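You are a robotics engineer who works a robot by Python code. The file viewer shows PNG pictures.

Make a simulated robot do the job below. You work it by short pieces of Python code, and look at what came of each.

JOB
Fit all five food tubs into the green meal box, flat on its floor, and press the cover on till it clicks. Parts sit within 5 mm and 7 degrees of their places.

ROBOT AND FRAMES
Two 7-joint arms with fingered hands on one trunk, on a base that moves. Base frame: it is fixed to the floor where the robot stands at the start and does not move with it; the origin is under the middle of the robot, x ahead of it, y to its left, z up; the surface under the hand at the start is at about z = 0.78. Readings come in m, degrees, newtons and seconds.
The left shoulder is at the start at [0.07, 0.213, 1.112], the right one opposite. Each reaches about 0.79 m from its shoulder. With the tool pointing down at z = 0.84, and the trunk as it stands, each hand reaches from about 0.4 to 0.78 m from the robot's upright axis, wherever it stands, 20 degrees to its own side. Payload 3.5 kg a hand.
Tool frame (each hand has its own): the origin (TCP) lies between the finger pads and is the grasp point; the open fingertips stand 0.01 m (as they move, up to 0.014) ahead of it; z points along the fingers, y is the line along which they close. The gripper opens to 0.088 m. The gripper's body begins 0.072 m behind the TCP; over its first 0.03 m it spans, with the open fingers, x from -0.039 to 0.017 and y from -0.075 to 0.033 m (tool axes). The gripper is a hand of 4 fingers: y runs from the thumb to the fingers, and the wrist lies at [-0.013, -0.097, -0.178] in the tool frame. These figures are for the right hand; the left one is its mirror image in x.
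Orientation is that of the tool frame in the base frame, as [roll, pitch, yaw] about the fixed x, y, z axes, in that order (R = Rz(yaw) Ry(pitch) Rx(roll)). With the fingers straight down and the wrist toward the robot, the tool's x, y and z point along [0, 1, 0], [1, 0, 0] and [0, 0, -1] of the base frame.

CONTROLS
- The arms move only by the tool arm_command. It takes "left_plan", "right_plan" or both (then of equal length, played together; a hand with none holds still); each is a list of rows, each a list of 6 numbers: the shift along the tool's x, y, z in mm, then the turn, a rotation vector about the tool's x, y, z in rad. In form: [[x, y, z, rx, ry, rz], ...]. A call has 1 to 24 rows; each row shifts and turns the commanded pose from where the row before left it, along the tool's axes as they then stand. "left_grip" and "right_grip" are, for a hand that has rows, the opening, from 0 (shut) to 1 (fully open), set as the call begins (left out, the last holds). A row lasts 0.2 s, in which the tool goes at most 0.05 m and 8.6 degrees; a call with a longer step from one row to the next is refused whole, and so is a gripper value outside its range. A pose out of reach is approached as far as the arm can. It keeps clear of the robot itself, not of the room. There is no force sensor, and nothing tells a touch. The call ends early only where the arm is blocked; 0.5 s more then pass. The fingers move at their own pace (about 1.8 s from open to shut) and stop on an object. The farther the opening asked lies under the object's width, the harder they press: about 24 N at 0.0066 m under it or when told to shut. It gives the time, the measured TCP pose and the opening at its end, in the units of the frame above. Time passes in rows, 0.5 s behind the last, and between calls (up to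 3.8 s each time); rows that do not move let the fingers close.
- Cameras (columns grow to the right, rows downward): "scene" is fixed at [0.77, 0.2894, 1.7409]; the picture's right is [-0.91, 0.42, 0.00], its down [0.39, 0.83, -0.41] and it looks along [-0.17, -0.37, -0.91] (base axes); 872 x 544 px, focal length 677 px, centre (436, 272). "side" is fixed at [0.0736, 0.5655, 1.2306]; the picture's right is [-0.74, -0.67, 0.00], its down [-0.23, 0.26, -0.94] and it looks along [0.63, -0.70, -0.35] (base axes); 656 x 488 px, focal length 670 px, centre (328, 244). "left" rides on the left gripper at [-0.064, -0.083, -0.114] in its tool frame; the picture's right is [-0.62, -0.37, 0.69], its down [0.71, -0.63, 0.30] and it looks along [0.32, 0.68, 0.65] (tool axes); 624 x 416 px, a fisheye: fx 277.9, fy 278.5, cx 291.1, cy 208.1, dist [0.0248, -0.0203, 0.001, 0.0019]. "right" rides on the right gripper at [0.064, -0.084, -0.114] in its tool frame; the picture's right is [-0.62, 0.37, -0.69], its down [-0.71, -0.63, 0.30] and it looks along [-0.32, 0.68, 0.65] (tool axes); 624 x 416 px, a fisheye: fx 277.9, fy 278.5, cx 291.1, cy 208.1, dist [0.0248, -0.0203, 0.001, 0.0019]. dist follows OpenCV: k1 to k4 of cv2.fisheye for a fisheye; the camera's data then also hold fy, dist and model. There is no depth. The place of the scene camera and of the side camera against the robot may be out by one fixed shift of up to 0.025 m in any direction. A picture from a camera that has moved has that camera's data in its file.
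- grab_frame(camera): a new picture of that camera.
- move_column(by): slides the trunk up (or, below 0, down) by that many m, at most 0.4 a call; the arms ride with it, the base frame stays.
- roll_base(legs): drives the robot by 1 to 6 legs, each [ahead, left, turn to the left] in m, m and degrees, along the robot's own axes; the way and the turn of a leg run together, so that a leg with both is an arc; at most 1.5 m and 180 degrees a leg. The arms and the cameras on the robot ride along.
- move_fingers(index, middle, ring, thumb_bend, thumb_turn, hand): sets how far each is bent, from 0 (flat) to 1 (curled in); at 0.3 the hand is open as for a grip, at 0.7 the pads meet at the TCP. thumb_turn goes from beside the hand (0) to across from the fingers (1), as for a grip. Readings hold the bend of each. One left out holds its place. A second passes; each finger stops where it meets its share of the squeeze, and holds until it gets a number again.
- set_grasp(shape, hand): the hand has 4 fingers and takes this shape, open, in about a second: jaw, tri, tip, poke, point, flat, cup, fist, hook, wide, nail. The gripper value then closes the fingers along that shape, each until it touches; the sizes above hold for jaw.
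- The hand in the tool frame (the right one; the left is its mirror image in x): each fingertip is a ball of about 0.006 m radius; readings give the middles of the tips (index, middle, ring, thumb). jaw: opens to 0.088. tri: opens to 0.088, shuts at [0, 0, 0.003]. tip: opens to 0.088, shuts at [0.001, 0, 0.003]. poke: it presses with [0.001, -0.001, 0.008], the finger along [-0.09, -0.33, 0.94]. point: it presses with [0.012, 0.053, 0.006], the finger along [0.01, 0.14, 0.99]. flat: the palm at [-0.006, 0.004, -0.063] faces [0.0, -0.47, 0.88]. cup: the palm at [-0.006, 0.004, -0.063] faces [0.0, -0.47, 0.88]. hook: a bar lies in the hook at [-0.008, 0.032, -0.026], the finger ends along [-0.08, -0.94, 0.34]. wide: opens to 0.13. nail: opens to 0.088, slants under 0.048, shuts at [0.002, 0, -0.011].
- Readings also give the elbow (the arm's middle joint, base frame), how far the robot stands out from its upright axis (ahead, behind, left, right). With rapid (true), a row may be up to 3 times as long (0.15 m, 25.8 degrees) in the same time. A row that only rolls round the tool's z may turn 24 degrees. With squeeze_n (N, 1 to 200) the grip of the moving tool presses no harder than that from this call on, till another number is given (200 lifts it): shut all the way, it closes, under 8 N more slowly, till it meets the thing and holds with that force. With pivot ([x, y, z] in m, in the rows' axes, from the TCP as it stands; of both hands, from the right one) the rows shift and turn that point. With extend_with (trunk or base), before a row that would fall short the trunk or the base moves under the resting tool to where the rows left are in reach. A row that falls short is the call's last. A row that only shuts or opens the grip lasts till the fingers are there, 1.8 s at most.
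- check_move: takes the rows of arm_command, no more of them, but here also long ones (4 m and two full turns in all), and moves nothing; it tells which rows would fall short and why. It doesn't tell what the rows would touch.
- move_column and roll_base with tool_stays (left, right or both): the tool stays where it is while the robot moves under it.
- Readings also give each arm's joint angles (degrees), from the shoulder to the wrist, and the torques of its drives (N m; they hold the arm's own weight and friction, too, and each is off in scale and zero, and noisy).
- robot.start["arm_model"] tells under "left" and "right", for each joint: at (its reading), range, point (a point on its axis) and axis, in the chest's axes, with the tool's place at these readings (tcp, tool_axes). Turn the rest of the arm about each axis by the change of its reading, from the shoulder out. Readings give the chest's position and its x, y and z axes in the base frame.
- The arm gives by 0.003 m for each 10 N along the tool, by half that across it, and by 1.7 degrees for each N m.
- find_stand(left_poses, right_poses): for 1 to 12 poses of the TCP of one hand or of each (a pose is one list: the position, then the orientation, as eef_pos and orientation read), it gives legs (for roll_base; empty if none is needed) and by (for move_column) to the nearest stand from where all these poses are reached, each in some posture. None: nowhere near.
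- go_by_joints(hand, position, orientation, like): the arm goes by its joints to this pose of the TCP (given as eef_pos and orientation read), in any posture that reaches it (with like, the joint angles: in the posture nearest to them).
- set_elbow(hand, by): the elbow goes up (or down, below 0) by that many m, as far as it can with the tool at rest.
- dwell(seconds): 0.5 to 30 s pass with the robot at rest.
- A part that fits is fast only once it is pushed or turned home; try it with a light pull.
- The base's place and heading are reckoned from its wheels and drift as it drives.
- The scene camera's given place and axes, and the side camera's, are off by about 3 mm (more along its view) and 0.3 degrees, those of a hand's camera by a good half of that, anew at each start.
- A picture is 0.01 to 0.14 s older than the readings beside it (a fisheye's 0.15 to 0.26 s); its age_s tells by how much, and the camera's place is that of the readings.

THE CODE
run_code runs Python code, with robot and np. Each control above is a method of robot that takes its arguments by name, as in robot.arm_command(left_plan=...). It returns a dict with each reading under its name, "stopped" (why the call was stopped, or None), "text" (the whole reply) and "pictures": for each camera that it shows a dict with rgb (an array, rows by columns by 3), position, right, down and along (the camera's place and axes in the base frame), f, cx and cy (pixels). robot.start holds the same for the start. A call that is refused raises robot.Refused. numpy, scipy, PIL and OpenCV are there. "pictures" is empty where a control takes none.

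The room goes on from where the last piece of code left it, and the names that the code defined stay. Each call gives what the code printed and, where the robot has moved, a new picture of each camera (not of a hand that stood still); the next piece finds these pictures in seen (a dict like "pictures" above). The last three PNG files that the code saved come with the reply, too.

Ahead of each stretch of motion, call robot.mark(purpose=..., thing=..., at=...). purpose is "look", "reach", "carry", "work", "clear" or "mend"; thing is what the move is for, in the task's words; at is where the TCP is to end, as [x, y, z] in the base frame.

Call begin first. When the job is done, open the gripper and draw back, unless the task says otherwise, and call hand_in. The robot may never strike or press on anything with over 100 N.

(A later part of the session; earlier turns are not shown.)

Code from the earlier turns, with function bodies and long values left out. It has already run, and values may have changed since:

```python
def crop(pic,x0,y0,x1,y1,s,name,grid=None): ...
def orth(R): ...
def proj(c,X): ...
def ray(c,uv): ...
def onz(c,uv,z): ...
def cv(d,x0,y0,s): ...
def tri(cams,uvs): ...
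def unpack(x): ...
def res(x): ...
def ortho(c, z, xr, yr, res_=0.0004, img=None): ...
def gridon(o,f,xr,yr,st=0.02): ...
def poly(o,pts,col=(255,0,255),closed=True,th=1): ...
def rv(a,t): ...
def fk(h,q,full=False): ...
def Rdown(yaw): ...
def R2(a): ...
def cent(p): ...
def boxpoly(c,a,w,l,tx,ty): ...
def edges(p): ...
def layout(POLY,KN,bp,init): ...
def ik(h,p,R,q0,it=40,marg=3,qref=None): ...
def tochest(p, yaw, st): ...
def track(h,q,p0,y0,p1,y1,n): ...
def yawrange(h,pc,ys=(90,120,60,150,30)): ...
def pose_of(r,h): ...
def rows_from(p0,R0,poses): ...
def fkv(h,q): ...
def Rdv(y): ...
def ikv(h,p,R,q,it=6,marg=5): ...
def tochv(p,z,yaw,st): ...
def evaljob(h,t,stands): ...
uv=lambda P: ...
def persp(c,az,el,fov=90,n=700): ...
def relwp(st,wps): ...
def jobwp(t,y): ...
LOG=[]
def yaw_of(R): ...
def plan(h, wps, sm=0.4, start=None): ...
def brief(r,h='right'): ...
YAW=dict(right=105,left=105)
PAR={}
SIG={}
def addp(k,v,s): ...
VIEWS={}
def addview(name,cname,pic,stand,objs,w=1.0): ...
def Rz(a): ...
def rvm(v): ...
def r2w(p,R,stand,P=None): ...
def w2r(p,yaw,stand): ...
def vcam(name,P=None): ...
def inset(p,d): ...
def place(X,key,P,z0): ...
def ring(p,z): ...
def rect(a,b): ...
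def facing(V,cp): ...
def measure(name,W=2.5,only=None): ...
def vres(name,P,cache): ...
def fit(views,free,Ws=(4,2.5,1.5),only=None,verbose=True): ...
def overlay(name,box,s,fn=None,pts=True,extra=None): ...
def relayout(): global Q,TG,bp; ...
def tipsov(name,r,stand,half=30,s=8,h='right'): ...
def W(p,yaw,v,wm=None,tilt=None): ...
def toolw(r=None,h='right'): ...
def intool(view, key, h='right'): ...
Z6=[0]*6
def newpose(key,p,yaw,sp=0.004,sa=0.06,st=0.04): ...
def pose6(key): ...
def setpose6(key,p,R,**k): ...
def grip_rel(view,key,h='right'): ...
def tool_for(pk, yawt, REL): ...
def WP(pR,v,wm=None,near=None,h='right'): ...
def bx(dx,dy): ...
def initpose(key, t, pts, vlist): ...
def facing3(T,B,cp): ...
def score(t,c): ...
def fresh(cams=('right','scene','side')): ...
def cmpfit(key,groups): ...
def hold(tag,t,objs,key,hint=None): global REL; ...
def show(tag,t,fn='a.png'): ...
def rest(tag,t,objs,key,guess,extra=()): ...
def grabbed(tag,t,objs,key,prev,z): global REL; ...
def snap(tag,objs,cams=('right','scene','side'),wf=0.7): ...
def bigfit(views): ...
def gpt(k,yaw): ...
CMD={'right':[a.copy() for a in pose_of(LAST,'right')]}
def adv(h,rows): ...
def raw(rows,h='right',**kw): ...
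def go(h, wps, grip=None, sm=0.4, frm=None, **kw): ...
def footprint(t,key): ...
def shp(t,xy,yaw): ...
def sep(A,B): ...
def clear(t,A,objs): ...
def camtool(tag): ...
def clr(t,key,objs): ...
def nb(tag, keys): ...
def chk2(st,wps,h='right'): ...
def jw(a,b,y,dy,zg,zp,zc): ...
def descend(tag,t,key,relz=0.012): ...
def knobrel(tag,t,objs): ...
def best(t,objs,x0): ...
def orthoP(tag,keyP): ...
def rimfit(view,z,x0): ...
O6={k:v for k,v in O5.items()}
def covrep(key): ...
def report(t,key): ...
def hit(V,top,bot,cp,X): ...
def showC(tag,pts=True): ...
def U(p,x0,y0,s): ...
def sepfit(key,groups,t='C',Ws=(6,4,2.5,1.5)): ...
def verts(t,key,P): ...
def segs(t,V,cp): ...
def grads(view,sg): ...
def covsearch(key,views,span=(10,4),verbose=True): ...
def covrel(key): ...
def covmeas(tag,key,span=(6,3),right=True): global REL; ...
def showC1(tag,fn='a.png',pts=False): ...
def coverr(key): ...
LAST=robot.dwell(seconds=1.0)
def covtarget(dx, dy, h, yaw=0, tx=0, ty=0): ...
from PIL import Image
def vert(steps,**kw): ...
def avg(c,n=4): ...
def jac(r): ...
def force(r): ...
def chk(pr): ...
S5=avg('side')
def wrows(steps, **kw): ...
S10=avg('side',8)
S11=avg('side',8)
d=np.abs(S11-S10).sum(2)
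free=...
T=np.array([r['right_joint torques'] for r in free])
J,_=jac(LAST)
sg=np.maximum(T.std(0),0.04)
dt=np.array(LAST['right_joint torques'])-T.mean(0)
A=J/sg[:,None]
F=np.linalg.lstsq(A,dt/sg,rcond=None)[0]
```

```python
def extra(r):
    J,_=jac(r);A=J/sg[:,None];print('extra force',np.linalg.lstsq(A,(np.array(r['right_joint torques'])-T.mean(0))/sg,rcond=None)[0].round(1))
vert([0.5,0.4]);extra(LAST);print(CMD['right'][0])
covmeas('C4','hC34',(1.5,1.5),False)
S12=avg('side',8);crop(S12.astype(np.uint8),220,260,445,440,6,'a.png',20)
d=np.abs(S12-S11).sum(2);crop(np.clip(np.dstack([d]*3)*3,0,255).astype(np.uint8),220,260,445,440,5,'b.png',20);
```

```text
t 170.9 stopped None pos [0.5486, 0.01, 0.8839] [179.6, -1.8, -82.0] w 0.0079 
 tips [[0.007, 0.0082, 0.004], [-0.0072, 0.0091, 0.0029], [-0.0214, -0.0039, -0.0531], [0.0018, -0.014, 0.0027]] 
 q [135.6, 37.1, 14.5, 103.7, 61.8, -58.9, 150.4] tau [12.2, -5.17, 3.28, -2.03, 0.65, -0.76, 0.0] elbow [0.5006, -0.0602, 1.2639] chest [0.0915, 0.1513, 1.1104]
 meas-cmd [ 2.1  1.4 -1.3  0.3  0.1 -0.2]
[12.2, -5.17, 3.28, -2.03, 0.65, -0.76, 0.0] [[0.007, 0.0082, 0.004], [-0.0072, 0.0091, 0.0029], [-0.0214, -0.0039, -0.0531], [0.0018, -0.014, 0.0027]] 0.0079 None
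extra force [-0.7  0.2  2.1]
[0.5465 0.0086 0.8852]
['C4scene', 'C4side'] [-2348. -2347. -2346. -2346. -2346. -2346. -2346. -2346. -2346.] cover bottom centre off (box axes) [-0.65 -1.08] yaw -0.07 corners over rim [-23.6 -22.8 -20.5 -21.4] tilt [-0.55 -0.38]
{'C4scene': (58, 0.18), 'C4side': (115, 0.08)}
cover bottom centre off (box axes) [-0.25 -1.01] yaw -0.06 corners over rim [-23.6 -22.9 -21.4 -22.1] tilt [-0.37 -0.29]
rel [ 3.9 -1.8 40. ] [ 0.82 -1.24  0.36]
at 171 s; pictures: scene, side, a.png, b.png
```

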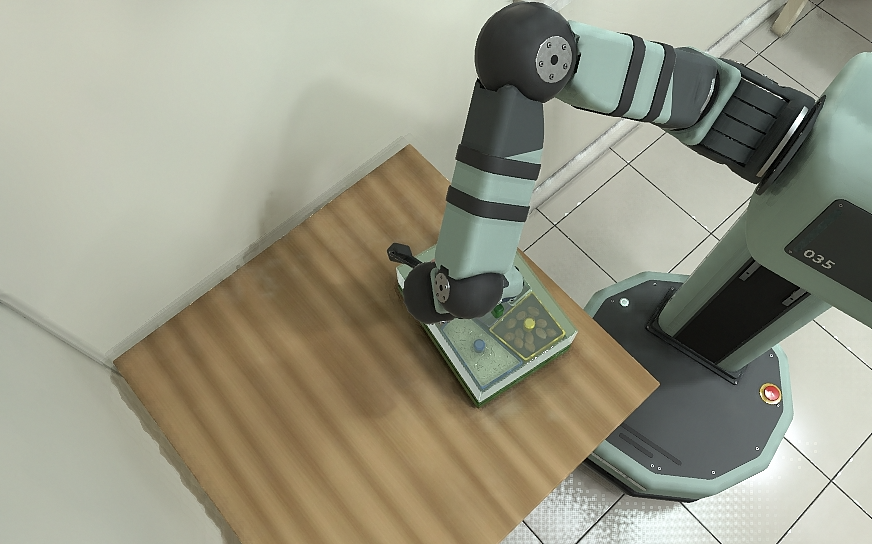

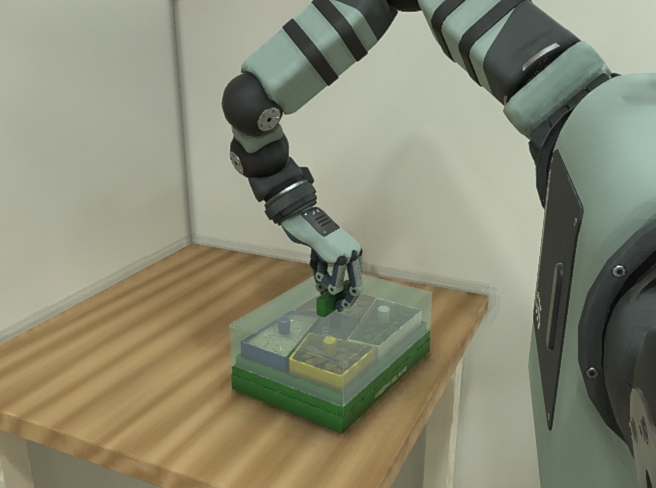

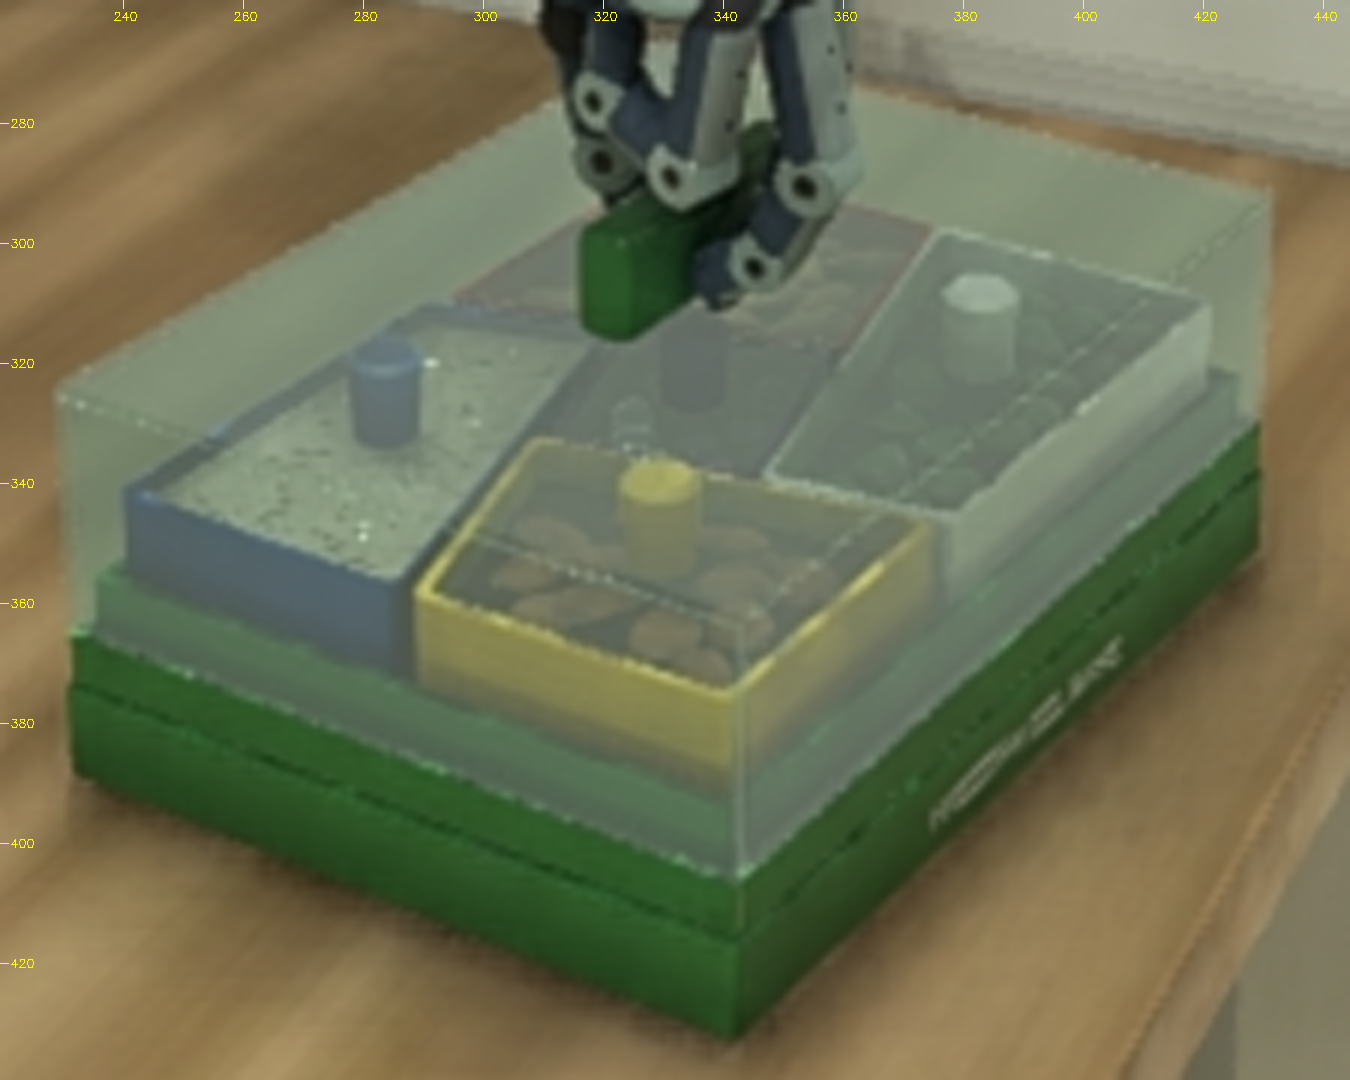

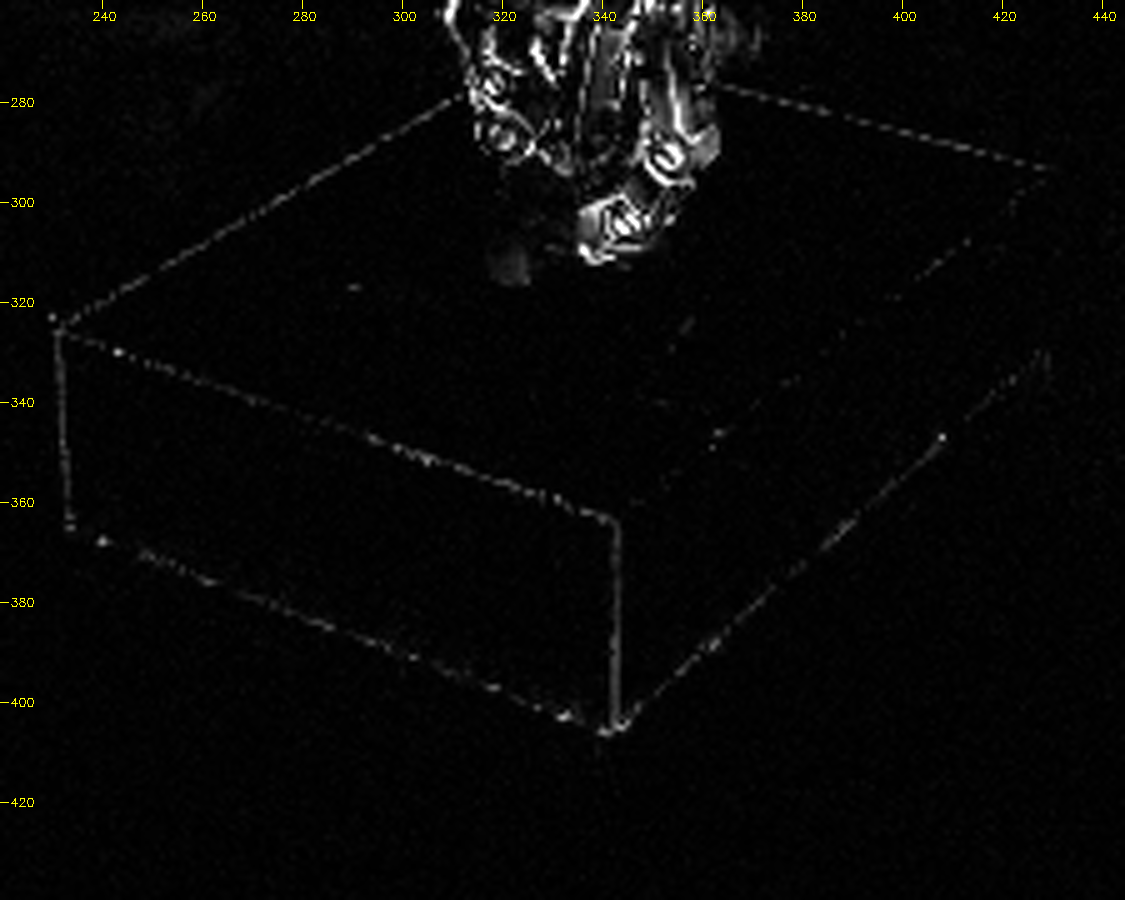

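```python
seenw=set()
for r in LOG:
    w=r.get('right_gripper_width')
    if w is None: continue
    k=(r['right_shape'],round(w/0.004))
    if k in seenw: continue
    seenw.add(k);print(r['time'],r['right_shape'],w,r['right_fingertips'])
print(YAW)
```

```text
6.9 tri 0.0435 [[0.0068, 0.0277, 0.0038], [-0.0073, 0.0285, 0.0033], [-0.0212, -0.0061, -0.0467], [-0.0004, -0.0285, 0.0033]]
9.4 tri 0.0374 [[0.0072, 0.024, 0.0031], [-0.0065, 0.0236, 0.0023], [-0.0212, -0.0061, -0.0467], [0.0003, -0.025, 0.0015]]
10.9 tri 0.0065 [[0.0083, 0.0077, 0.0044], [-0.0064, 0.0054, 0.0034], [-0.0212, -0.0061, -0.0467], [0.0005, -0.0159, 0.0033]]
15.9 tri 0.0 [[0.009, 0.0082, 0.005], [-0.0082, -0.0047, -0.0017], [-0.0211, -0.003, -0.0547], [-0.0006, -0.0076, 0.0009]]
23.1 tri 0.0323 [[0.0076, 0.0196, 0.0033], [-0.0073, 0.0206, 0.0029], [-0.0212, -0.0063, -0.0464], [-0.0001, -0.0222, 0.0029]]
24.2 tri 0.0158 [[0.0066, 0.0113, 0.0032], [-0.0081, 0.0105, 0.0023], [-0.021, -0.0054, -0.0526], [0.0008, -0.0087, 0.0006]]
25.6 tri 0.0114 [[0.0083, 0.0111, 0.003], [-0.007, 0.0095, 0.0015], [-0.0212, -0.004, -0.0554], [0.002, -0.0086, 0.0011]]
48.4 tri 0.0226 [[0.0071, 0.0165, 0.0028], [-0.0064, 0.0195, 0.0033], [-0.0209, -0.0036, -0.0542], [0.0002, -0.0145, 0.0014]]
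86.3 tri 0.0391 [[0.0076, 0.0217, 0.0029], [-0.0076, 0.0229, 0.0038], [-0.0217, -0.0062, -0.047], [0.0015, -0.0292, 0.002]]
106.6 tri 0.0295 [[0.0066, 0.0213, 0.0046], [-0.0073, 0.0207, 0.0036], [-0.0213, -0.0061, -0.0472], [0.0002, -0.0204, 0.0016]]
{'right': np.float64(-82.02136906061376), 'left': 105}
at 171 s; pictures: none, as the robot has not moved
```

```python
robot.mark(purpose='clear',thing='cover',at=[0.52,-0.01,0.98])
vert([-1.4,-1.0]);extra(LAST)
raw([Z6],right_grip=0.45);extra(LAST)
S13=avg('side',8);crop(S13.astype(np.uint8),220,260,445,440,6,'a.png',20)
d=np.abs(S13-S12).sum(2);crop(np.clip(np.dstack([d]*3)*3,0,255).astype(np.uint8),220,260,445,440,5,'b.png',20)
covmeas('C5','hC35',(1.5,1.5),False)
```

```text
t 171.8 stopped None pos [0.548, 0.009, 0.8816] [179.7, -2.0, -82.0] w 0.0083 
 tips [[0.007, 0.0082, 0.004], [-0.0071, 0.0081, 0.0031], [-0.0214, -0.0038, -0.0553], [0.0018, -0.014, 0.0027]] 
 q [135.4, 37.1, 14.6, 103.5, 61.7, -58.8, 150.5] tau [11.49, -4.83, 3.21, -2.16, 0.12, -0.44, -0.08] elbow [0.4983, -0.0607, 1.2609] chest [0.0904, 0.1516, 1.1107]
 meas-cmd [ 1.5  0.4 -1.2  0.1  0.  -0.2]
[11.49, -4.83, 3.21, -2.16, 0.12, -0.44, -0.08] [[0.007, 0.0082, 0.004], [-0.0071, 0.0081, 0.0031], [-0.0214, -0.0038, -0.0553], [0.0018, -0.014, 0.0027]] 0.0083 None
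extra force [-0.1  1.5 -2. ]
t 173.7 stopped None pos [0.5483, 0.0096, 0.8809] [179.7, -1.9, -82.0] w 0.0416 
 tips [[0.0071, 0.0256, 0.0031], [-0.0072, 0.0252, 0.0029], [-0.0201, -0.0055, -0.0461], [0.0002, -0.0284, 0.0029]] 
 q [135.3, 37.1, 14.6, 103.6, 61.7, -58.7, 150.5] tau [11.27, -4.47, 2.68, -1.4, 0.49, -0.42, -0.02] elbow [0.4983, -0.0607, 1.2609] chest [0.0905, 0.1517, 1.1106]
 meas-cmd [ 1.8  1.  -1.9  0.2  0.  -0.2]
extra force [-1.1 -0.3 -2.4]
['C5scene', 'C5side'] [-2364. -2363. -2363. -2363. -2363. -2363. -2363. -2363. -2362.] cover bottom centre off (box axes) [-0.76 -0.94] yaw 0.1 corners over rim [-23.1 -22.9 -21.6 -21.8] tilt [-0.34 -0.12]
{'C5scene': (57, 0.2), 'C5side': (121, 0.08)}
cover bottom centre off (box axes) [-0.38 -0.81] yaw 0.03 corners over rim [-23.3 -22.9 -21.7 -22.1] tilt [-0.3  -0.18]
rel [ 3.4 -2.  37.1] [ 0.63 -1.43  0.27]
at 174 s; pictures: scene, right, side, a.png, b.png
```

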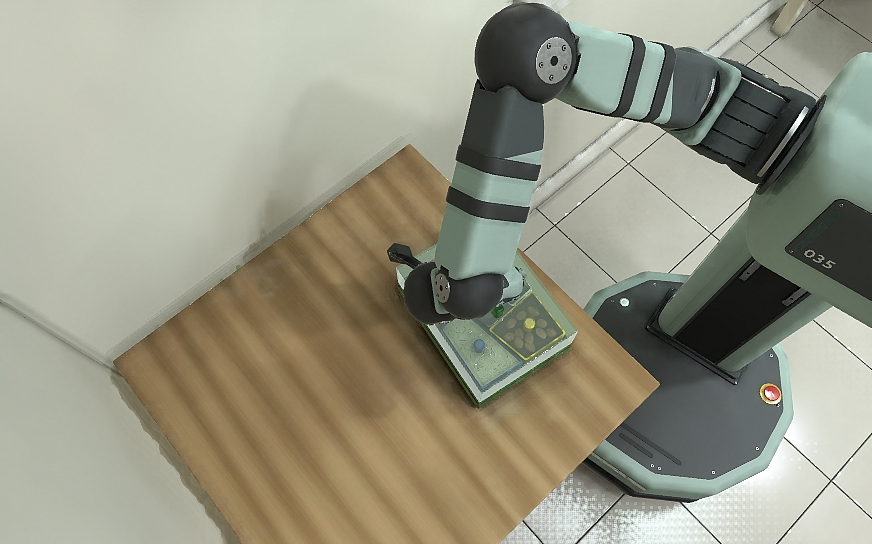

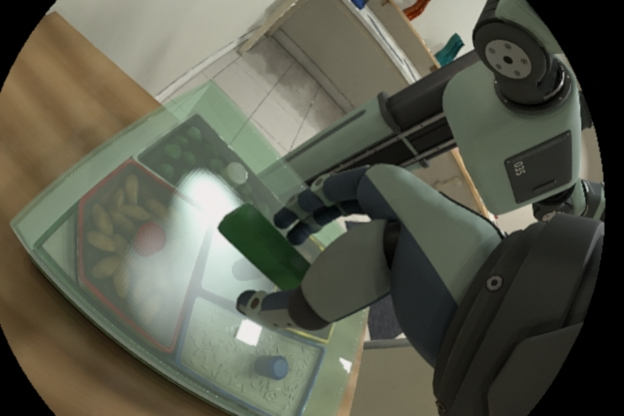

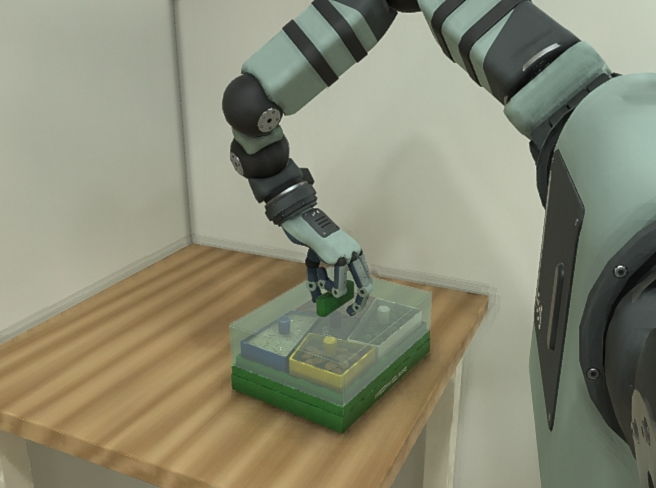

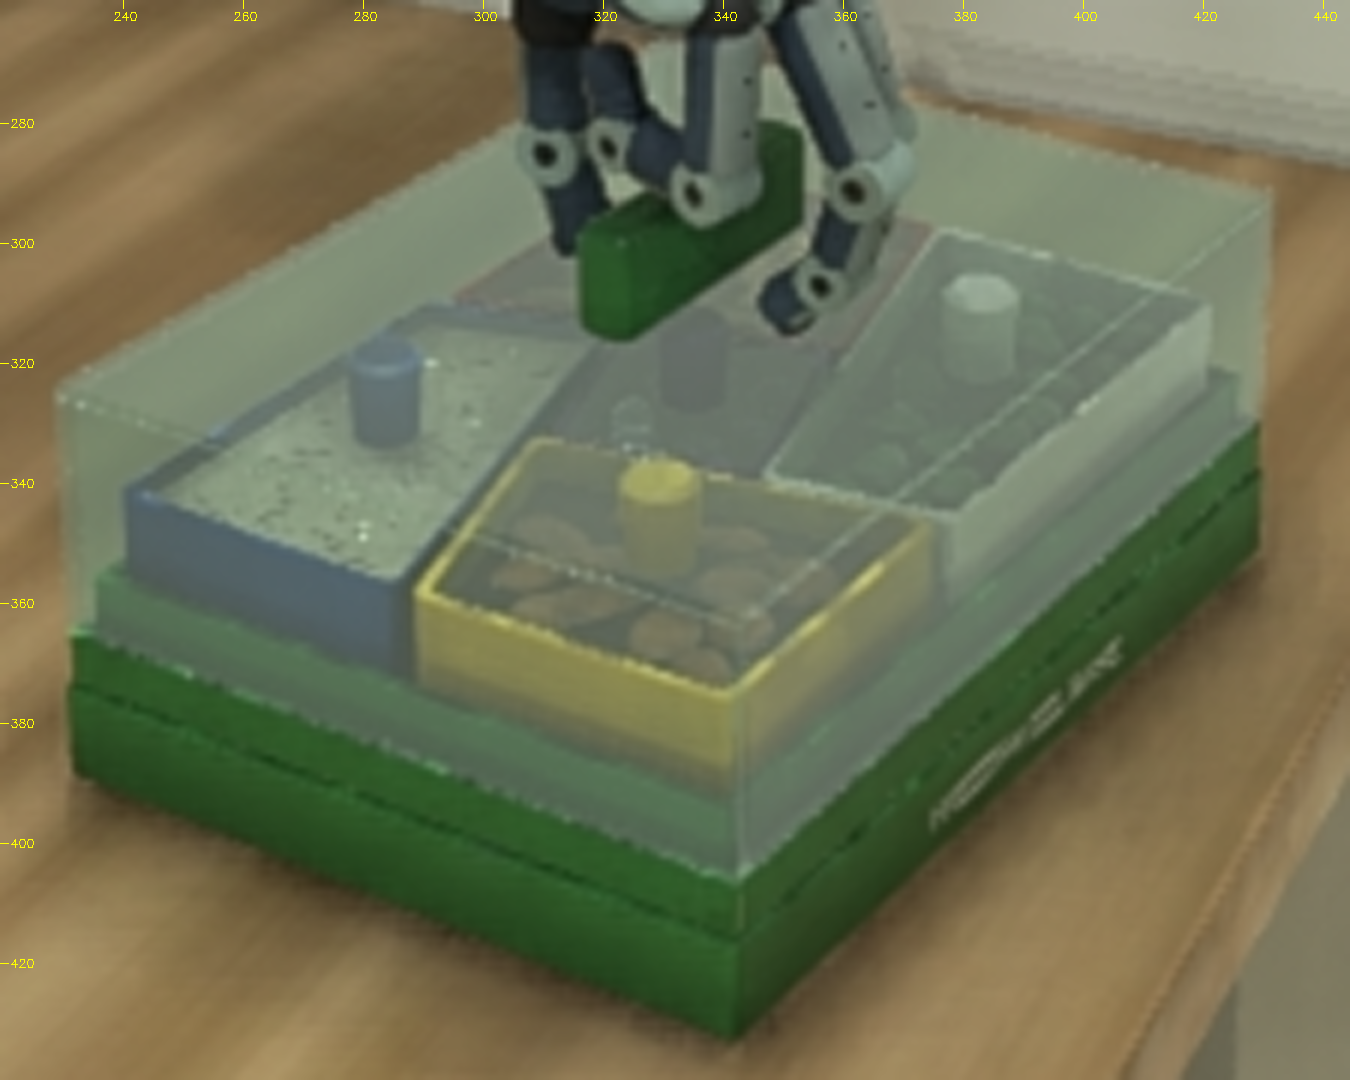

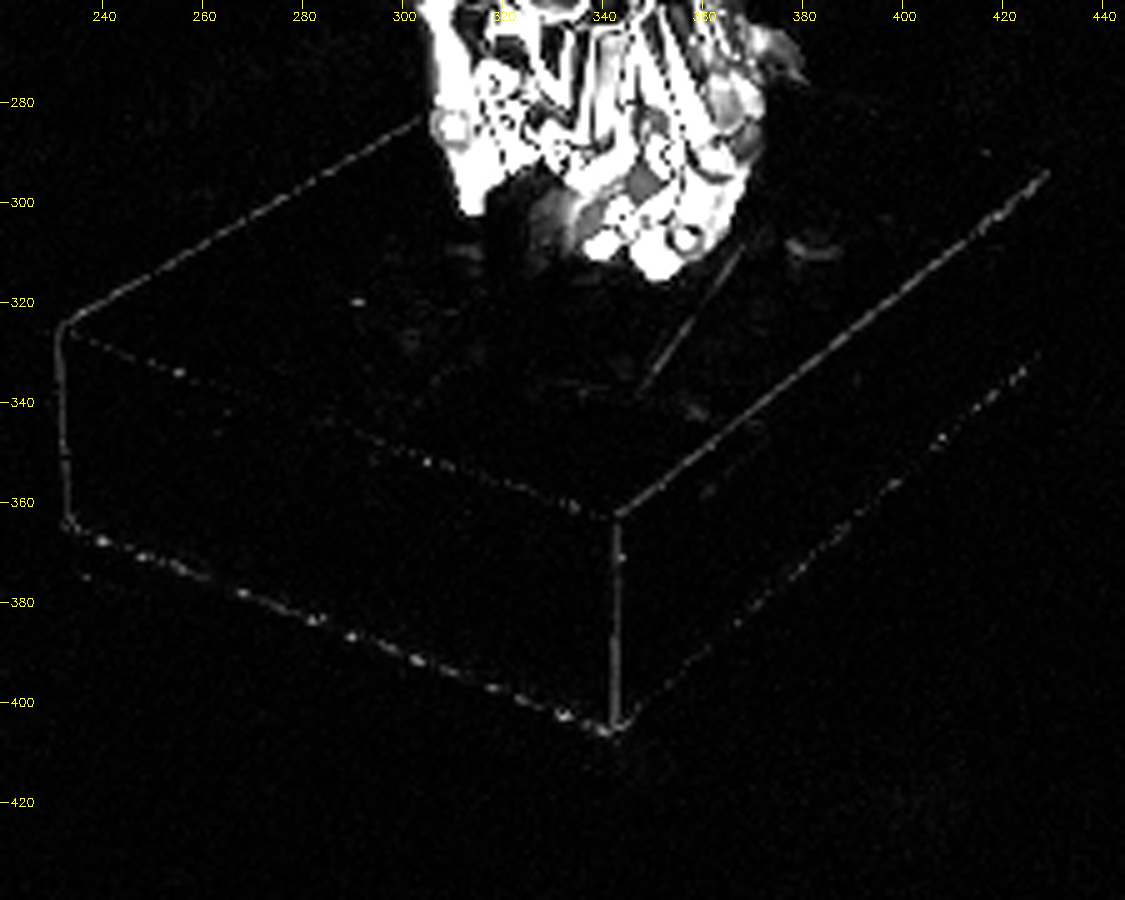

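```python
p,R=toolw();y=yaw_of(R)
for cand in ([0.52,-0.05,0.99,y+12],[0.53,-0.03,0.985,y+8],[0.548,0.0,0.97,y]):
    wps=[WP((p+[0,0,0.04],R),0.08),W(cand[:3],cand[3],0.15)]
    rows,poses=plan('right',wps,0.4,None);t=robot.check_move(right_plan=rows)['text'];print(cand,len(rows),t[:160])
    if t.startswith('every'): break
robot.mark(purpose='clear',thing='cover',at=[float(x) for x in cand[:3]])
go('right',wps,grip=0.8)
```

```text
[0.52, -0.05, 0.99, np.float64(-69.9402973277895)] 8 every row is in reach
right fingertips at the last pose, as now bent (base frame): [[0.497, -0.067, 0.987], [0.493, -0.053, 0.987], [0.517, -0.029, 1.037], [0.5
t 175.9 stopped None pos [0.5196, -0.0503, 0.9896] [179.9, 0.2, -69.9] w 0.0714 
 tips [[0.0072, 0.0415, 0.0034], [-0.0063, 0.0409, 0.0029], [-0.0202, -0.0063, -0.0467], [-0.0002, -0.0418, 0.0029]] 
 q [158.6, 25.1, -4.6, 113.2, 67.3, -68.2, 123.4] tau [8.34, -5.78, 1.28, -3.25, 0.65, -0.38, -0.06] elbow [0.4256, -0.0534, 1.3501] chest [0.0913, 0.1513, 1.1109]
 meas-cmd [ 1.7  0.9 -2.5  0.4  0.2 -0. ]
at 176 s; pictures: scene, right, side
```

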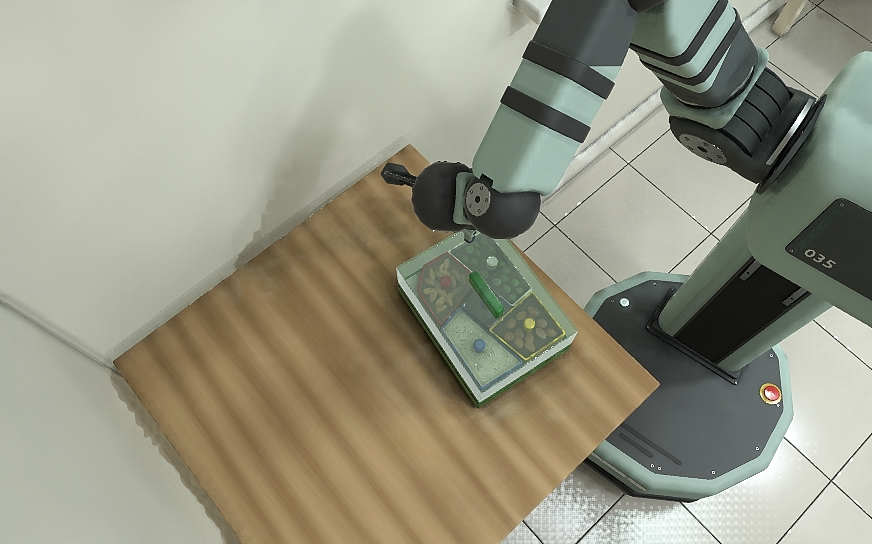

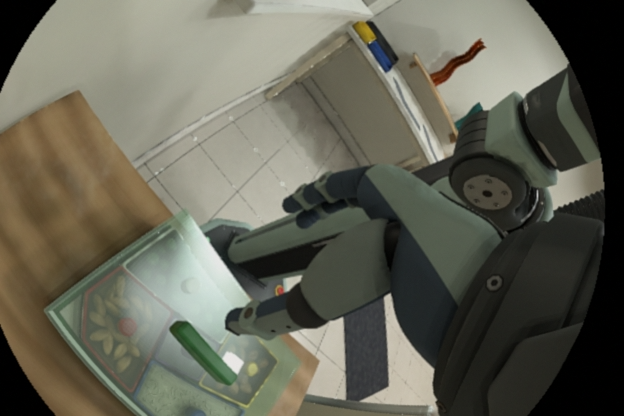

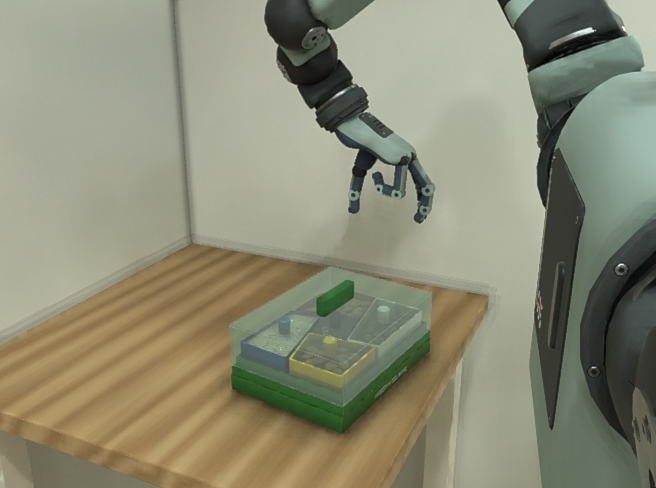

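```python
addp('hC36',PAR['hC35'],SIG['hC35']);snap('D1',{**O6,'C':'hC36'})
fit(['D1scene','D1side'],['hC36'],Ws=(1.5,1.2),only='C');covrep('hC36')
ims=[]
for c,box,s in (('scene',(390,225,590,415),6),):
    v=VIEWS['D1'+c];keep=v['objs'];v['objs']={t:keep[t] for t in 'YBRWP'}
    o=crop(avg(c,8).astype(np.uint8),*box,s,None);o0=o.copy();cam=vcam('D1'+c)
    for t in 'YBRWP':
        V=verts(t,O6[t],PAR)
        for k in ('top','kt'): poly(o,(proj(cam,V[k])-[box[0],box[1]]+0.5)*s-0.5,(255,0,255),True)
    v['objs']=keep
    Image.fromarray(o).save('a.png');Image.fromarray(o0).save('b.png')
crop(avg('side',8).astype(np.uint8),220,255,445,440,6,'c.png',20)
for t in 'YBRWP': report(t,O6[t])
```

```text
{'D1scene': (89, 0.22), 'D1side': (129, 0.07)}
cover bottom centre off (box axes) [-0.21 -1.01] yaw 0.04 corners over rim [-23.6 -23.3 -22.  -22.3] tilt [-0.32 -0.16]
Y off target (box axes, mm) [-0.  -0.5] yaw 1.35
B off target (box axes, mm) [1.1 1.3] yaw 0.09
R off target (box axes, mm) [-2.  -0.4] yaw -0.86
W off target (box axes, mm) [-1.2 -0.8] yaw 0.07
P off target (box axes, mm) [-0.7 -0.4] yaw 4.5
at 176 s; pictures: a.png, b.png, c.png
```

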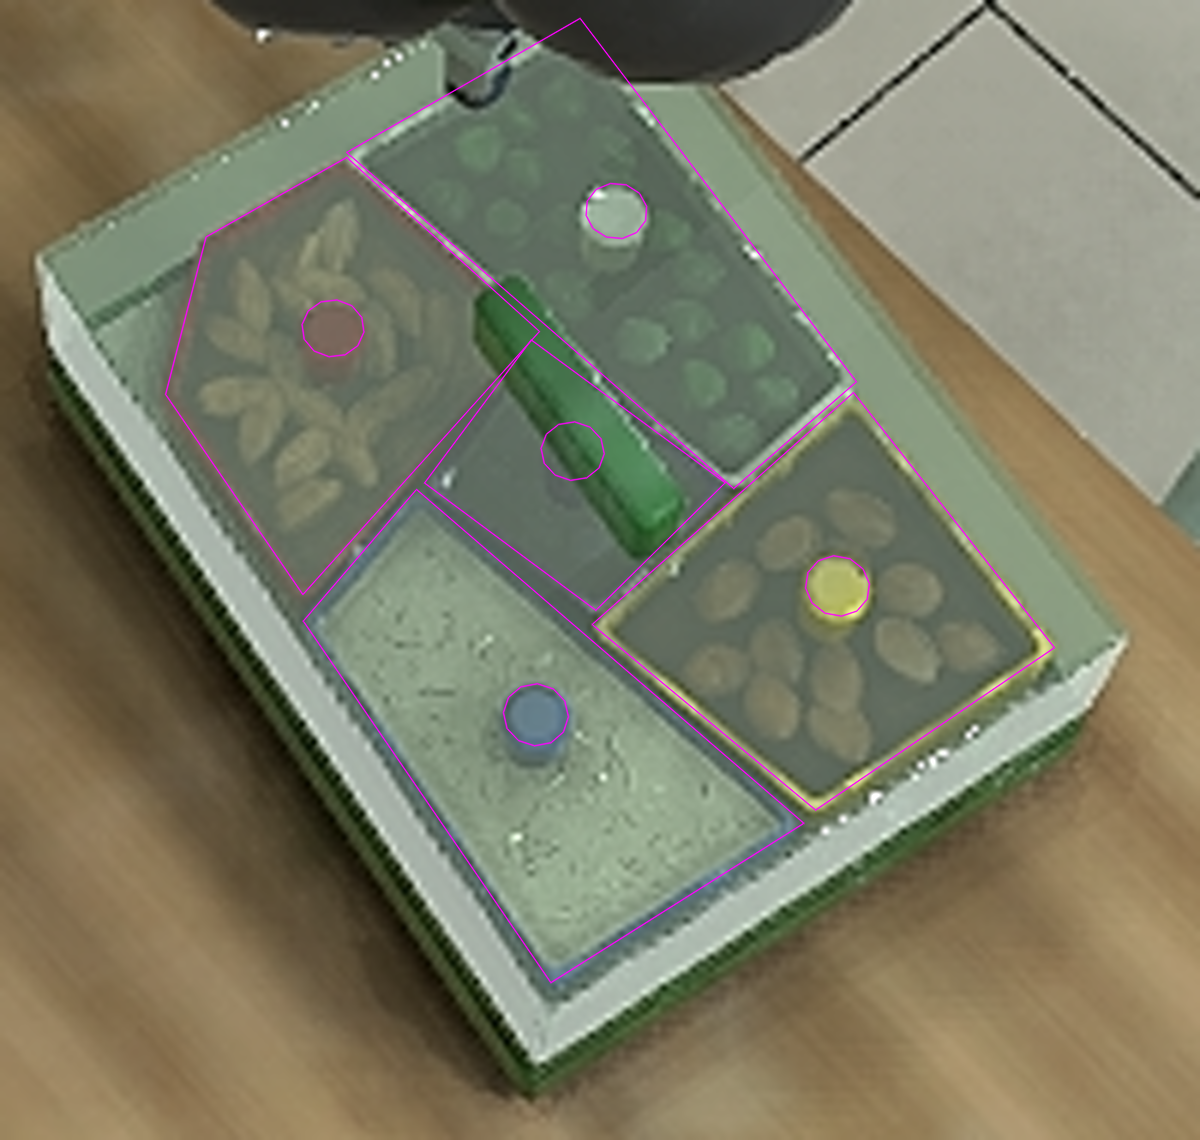

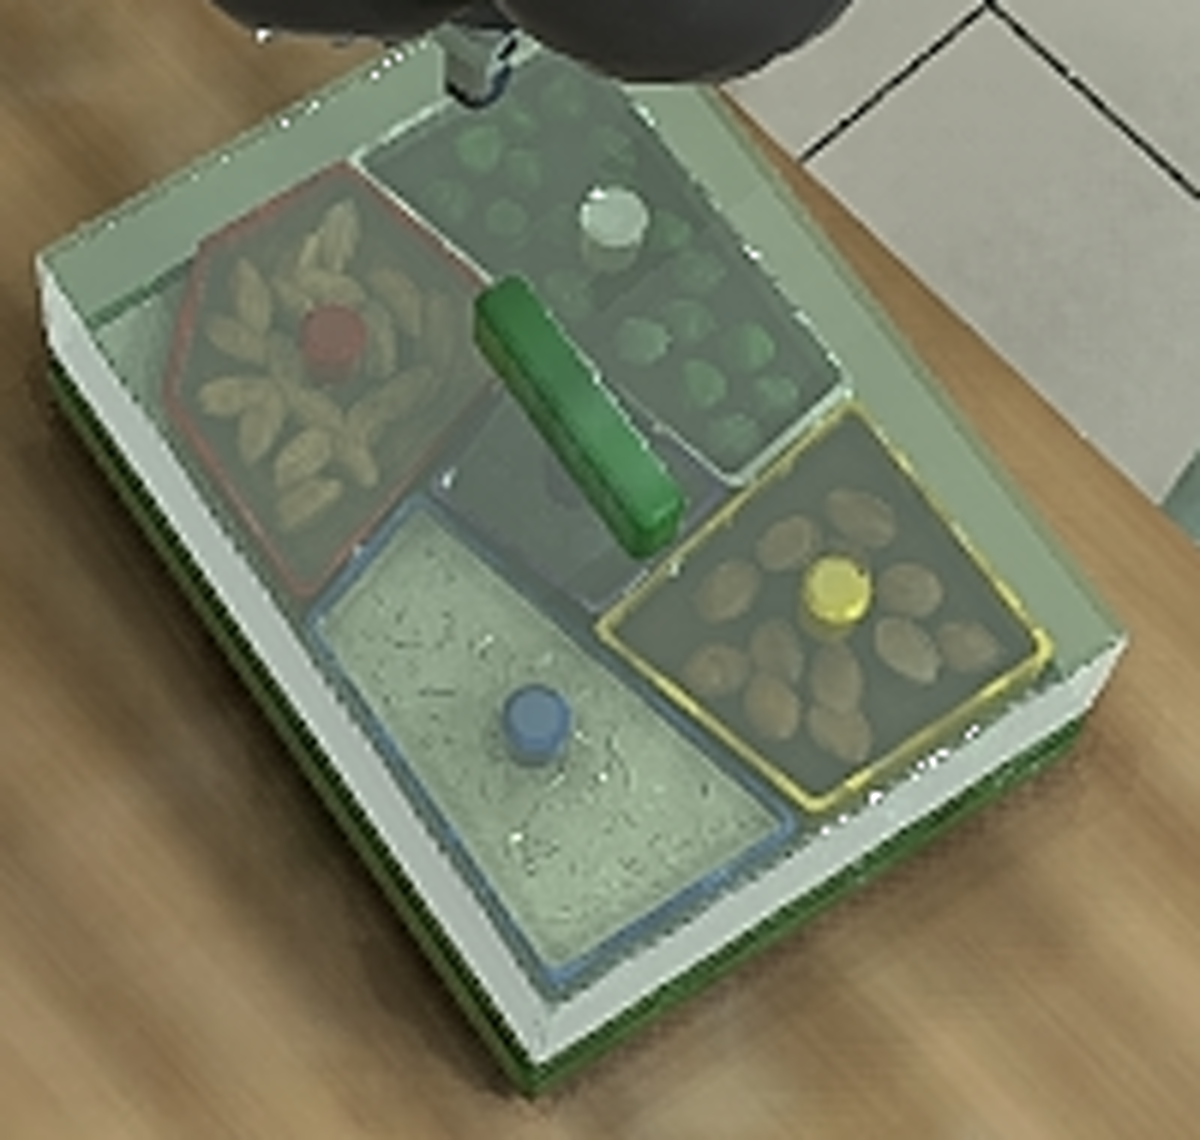

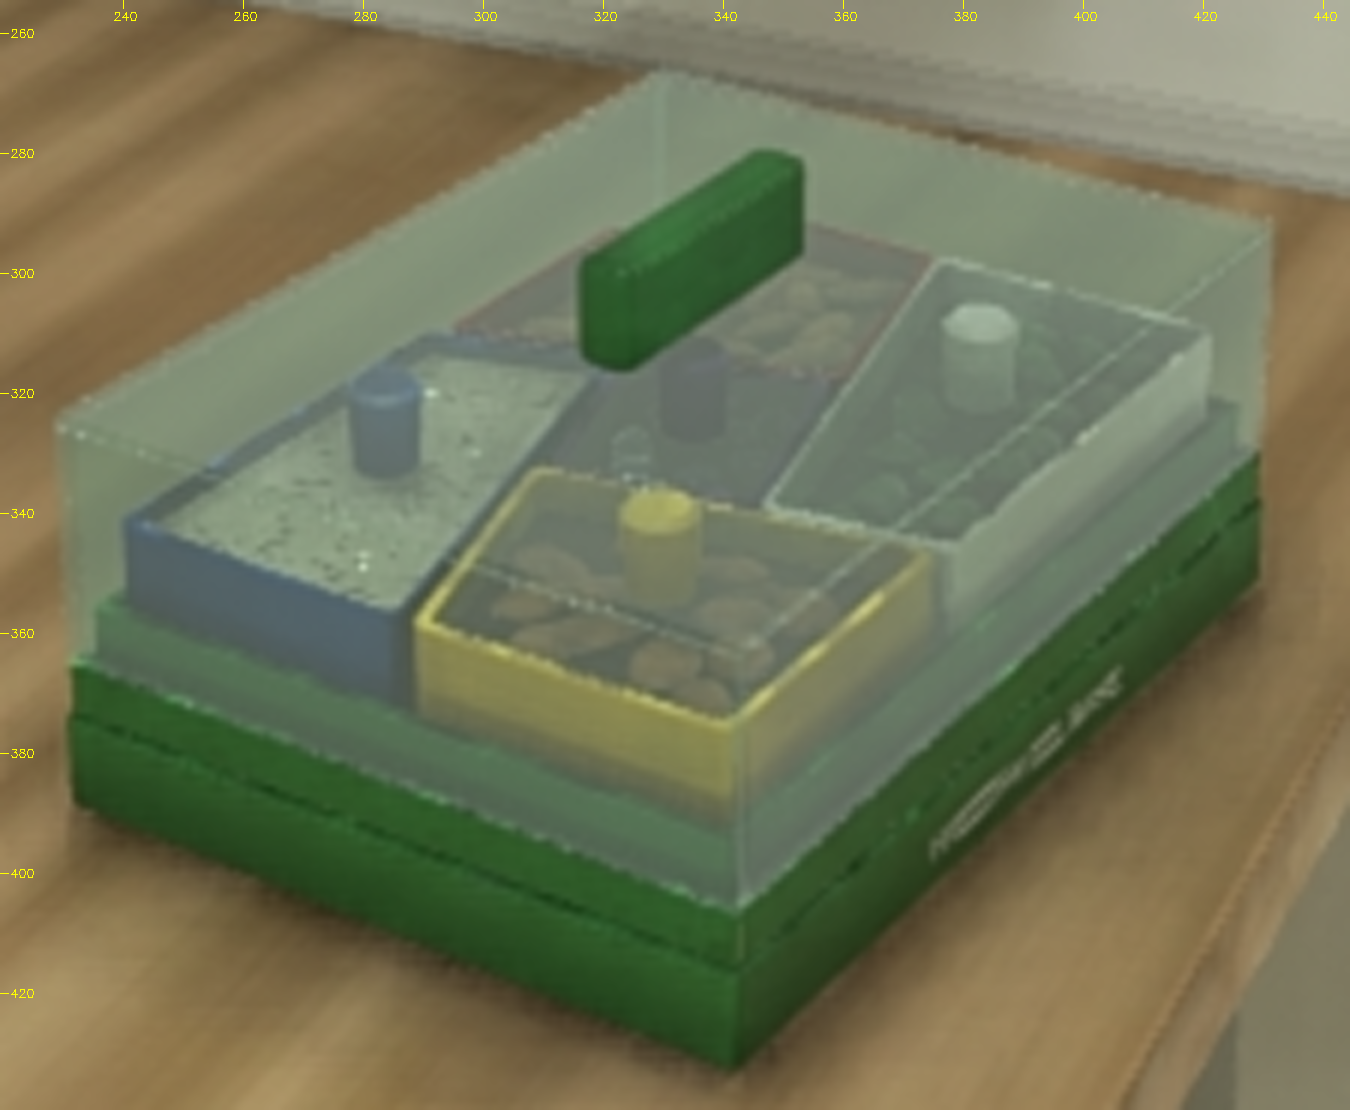

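Request:
hand_in()

```text
Handed in.
```

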